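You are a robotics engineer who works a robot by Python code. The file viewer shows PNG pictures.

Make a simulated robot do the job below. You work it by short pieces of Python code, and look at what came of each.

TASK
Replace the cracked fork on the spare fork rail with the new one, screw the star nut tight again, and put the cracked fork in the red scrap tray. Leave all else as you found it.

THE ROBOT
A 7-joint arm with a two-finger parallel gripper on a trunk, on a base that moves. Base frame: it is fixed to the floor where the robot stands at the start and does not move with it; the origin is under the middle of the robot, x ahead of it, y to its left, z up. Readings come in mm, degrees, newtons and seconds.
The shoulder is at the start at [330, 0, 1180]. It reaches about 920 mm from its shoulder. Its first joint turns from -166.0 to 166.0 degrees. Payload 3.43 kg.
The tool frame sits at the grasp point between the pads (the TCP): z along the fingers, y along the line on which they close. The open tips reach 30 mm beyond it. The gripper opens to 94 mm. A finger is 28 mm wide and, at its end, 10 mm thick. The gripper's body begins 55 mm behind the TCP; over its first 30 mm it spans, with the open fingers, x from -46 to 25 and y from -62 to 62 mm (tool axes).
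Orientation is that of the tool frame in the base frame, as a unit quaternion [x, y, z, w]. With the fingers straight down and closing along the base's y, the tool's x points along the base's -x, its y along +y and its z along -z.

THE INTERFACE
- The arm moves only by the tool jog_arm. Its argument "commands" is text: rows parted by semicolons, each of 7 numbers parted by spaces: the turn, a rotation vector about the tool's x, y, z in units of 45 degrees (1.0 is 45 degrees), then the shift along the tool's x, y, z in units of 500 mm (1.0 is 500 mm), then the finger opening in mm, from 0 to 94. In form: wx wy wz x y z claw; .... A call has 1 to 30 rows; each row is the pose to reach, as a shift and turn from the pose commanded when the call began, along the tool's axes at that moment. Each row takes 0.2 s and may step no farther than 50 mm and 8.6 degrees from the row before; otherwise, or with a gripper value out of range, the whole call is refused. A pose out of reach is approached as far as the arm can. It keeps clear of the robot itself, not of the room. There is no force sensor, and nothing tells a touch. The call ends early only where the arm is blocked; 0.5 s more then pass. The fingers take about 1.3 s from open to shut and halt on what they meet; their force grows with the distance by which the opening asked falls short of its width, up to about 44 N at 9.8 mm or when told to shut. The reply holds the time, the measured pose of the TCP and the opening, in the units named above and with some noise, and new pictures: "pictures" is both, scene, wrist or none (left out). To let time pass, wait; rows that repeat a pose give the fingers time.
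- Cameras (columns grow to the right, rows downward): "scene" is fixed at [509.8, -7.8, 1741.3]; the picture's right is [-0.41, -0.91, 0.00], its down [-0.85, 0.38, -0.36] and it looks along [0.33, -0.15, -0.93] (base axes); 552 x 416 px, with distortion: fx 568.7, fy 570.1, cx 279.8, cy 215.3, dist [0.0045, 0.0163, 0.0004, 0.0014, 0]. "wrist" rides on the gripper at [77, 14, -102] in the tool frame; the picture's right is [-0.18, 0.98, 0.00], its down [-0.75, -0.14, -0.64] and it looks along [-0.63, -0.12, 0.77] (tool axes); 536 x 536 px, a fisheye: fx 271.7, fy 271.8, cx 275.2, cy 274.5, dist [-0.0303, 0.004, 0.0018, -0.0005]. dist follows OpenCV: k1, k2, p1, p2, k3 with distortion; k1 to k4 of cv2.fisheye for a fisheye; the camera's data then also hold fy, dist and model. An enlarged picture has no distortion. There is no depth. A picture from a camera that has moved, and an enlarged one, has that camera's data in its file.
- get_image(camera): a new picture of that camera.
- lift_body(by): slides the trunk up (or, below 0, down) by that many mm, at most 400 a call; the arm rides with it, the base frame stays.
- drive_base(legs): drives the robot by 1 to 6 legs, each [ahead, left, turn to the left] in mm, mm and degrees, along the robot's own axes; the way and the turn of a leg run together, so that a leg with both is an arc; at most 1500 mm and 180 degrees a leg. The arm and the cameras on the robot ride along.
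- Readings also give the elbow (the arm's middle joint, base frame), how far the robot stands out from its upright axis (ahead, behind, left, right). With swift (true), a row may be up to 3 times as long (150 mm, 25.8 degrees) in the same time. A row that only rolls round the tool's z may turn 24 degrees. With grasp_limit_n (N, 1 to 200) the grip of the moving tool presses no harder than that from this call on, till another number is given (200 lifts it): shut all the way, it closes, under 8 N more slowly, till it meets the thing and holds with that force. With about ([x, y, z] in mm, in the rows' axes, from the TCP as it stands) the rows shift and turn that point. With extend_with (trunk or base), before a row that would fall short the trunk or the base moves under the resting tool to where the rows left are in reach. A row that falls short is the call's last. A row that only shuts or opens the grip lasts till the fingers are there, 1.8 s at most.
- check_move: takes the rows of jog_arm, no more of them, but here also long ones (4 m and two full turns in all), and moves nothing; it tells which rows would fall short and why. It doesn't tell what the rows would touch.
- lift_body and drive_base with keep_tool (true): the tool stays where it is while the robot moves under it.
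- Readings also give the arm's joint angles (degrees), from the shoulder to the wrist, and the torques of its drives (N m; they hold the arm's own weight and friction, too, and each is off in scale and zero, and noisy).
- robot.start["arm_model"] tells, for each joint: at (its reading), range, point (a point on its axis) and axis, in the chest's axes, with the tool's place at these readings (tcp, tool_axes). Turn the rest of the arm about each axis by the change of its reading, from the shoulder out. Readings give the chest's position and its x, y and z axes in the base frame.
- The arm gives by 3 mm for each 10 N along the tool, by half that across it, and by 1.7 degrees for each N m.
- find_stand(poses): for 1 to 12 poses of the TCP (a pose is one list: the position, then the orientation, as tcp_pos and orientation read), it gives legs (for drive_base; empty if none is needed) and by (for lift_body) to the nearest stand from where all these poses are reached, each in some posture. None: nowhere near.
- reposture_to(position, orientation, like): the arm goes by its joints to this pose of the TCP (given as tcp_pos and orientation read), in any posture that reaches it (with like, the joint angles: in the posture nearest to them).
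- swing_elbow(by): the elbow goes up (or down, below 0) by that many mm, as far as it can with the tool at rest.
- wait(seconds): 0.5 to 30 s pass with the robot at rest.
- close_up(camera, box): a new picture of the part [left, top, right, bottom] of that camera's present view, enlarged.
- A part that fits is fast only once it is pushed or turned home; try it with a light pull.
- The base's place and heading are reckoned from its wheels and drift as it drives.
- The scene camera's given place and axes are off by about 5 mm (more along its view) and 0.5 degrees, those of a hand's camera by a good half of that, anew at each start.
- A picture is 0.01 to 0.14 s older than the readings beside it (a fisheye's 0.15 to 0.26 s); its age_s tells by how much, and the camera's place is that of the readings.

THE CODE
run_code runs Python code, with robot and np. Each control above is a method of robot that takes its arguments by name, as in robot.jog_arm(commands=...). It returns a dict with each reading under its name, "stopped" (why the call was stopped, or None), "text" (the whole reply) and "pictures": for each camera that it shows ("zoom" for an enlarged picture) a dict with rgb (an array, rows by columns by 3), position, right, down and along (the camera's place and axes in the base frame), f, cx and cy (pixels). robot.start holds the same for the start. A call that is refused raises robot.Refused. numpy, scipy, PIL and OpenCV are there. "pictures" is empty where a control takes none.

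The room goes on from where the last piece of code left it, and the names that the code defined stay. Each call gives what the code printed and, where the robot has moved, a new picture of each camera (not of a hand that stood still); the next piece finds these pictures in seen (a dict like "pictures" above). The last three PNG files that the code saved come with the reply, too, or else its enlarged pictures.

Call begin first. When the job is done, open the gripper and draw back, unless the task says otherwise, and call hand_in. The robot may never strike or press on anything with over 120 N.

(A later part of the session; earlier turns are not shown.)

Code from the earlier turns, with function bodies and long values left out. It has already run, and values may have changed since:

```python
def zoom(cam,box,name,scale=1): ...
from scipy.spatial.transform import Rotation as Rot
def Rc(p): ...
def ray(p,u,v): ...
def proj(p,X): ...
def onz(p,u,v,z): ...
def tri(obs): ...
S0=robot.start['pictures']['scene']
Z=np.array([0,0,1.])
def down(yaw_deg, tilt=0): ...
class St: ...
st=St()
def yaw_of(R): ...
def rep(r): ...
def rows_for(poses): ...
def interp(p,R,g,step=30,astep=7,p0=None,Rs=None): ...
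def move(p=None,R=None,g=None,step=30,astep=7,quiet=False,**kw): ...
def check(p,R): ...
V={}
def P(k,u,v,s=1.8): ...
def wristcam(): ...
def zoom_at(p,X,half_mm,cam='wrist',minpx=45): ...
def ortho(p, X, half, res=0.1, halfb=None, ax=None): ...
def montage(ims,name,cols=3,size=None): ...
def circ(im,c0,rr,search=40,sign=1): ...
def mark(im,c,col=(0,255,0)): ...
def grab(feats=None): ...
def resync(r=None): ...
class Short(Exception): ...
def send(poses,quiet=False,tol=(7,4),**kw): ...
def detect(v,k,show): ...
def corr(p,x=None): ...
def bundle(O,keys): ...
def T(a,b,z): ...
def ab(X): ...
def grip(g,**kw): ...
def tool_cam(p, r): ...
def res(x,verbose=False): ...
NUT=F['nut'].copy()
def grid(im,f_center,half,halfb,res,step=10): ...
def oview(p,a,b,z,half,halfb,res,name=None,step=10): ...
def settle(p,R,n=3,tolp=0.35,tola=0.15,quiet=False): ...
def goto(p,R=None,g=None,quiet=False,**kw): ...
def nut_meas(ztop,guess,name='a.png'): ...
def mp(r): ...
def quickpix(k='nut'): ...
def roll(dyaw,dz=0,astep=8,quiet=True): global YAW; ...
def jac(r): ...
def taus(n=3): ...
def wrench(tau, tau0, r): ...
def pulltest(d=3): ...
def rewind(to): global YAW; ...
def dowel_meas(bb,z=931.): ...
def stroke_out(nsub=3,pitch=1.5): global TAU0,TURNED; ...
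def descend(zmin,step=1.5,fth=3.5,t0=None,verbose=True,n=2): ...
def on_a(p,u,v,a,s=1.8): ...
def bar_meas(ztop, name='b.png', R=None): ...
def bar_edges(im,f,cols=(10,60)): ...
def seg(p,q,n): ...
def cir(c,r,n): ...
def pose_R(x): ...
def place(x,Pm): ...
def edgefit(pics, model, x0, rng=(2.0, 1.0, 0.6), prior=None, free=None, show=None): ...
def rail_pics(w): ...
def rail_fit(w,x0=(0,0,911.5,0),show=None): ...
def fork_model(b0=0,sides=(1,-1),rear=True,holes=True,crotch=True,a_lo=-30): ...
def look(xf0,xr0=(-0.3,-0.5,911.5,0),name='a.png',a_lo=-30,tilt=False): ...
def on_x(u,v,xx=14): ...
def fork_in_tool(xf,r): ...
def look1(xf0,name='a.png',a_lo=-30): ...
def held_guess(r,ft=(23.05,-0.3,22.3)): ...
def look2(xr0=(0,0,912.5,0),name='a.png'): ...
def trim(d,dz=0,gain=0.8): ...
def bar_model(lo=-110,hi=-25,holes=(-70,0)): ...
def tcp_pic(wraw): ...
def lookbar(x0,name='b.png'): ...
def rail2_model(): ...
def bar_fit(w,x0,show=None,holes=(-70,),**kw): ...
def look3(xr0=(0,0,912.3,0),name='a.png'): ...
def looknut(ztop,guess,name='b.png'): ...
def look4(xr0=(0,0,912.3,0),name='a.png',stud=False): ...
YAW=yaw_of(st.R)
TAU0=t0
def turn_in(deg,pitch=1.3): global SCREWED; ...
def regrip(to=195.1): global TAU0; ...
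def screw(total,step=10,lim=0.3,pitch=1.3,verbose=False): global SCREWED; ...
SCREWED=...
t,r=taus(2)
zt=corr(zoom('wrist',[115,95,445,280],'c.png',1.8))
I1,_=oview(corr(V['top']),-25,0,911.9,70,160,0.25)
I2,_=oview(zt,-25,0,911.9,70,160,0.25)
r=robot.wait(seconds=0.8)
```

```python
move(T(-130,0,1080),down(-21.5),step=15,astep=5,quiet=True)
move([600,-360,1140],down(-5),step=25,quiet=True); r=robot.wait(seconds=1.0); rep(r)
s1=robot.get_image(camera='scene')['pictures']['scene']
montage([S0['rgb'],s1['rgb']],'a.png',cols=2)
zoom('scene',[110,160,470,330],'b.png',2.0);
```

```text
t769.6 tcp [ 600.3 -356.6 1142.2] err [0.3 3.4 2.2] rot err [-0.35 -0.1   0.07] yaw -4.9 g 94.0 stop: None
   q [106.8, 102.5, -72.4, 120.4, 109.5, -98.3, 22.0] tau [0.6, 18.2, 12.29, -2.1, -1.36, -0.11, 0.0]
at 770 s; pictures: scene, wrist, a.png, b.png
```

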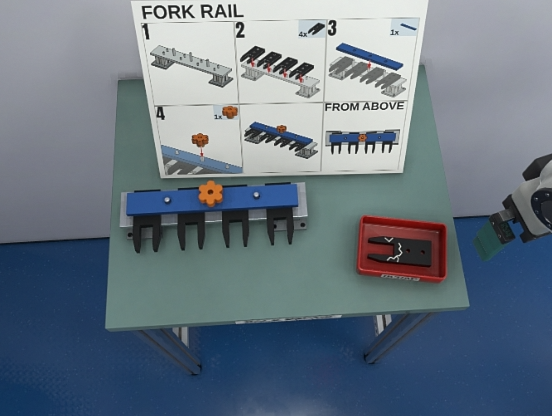

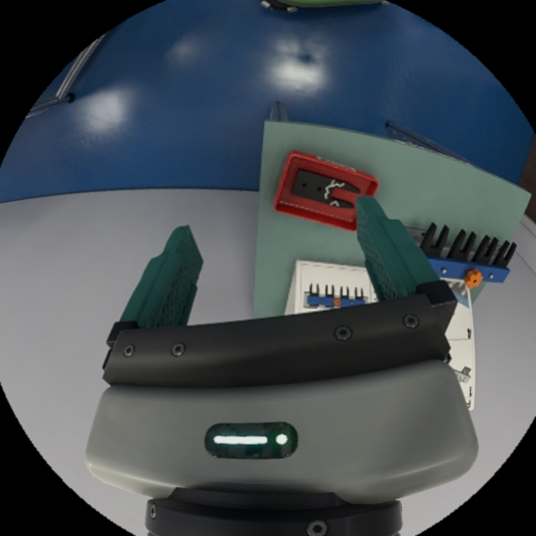

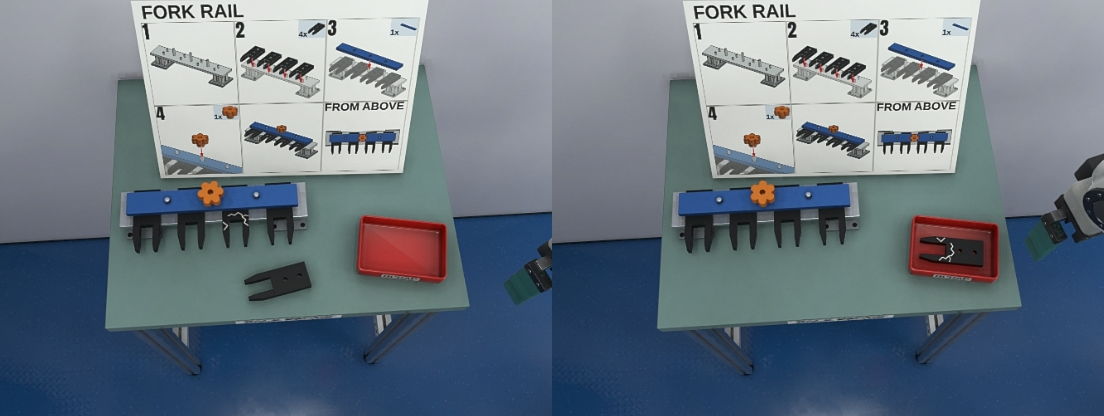

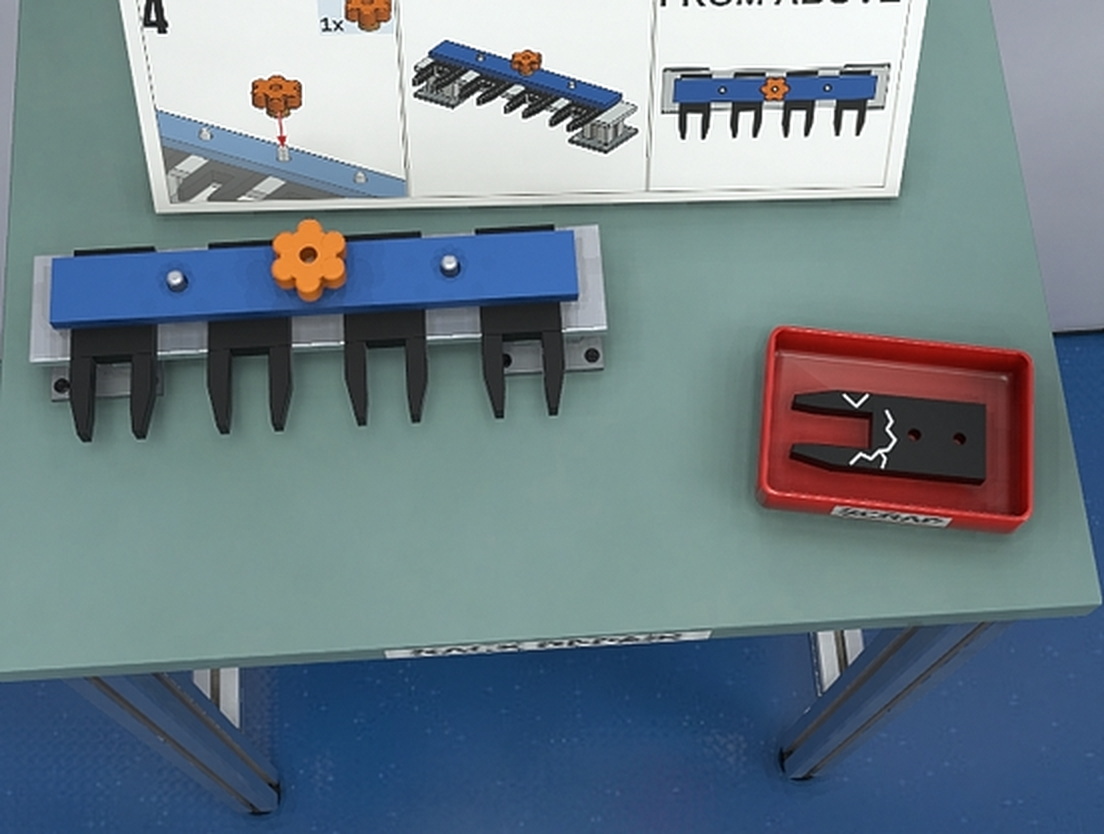

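Request:
hand_in()

```text
Handed in.
```

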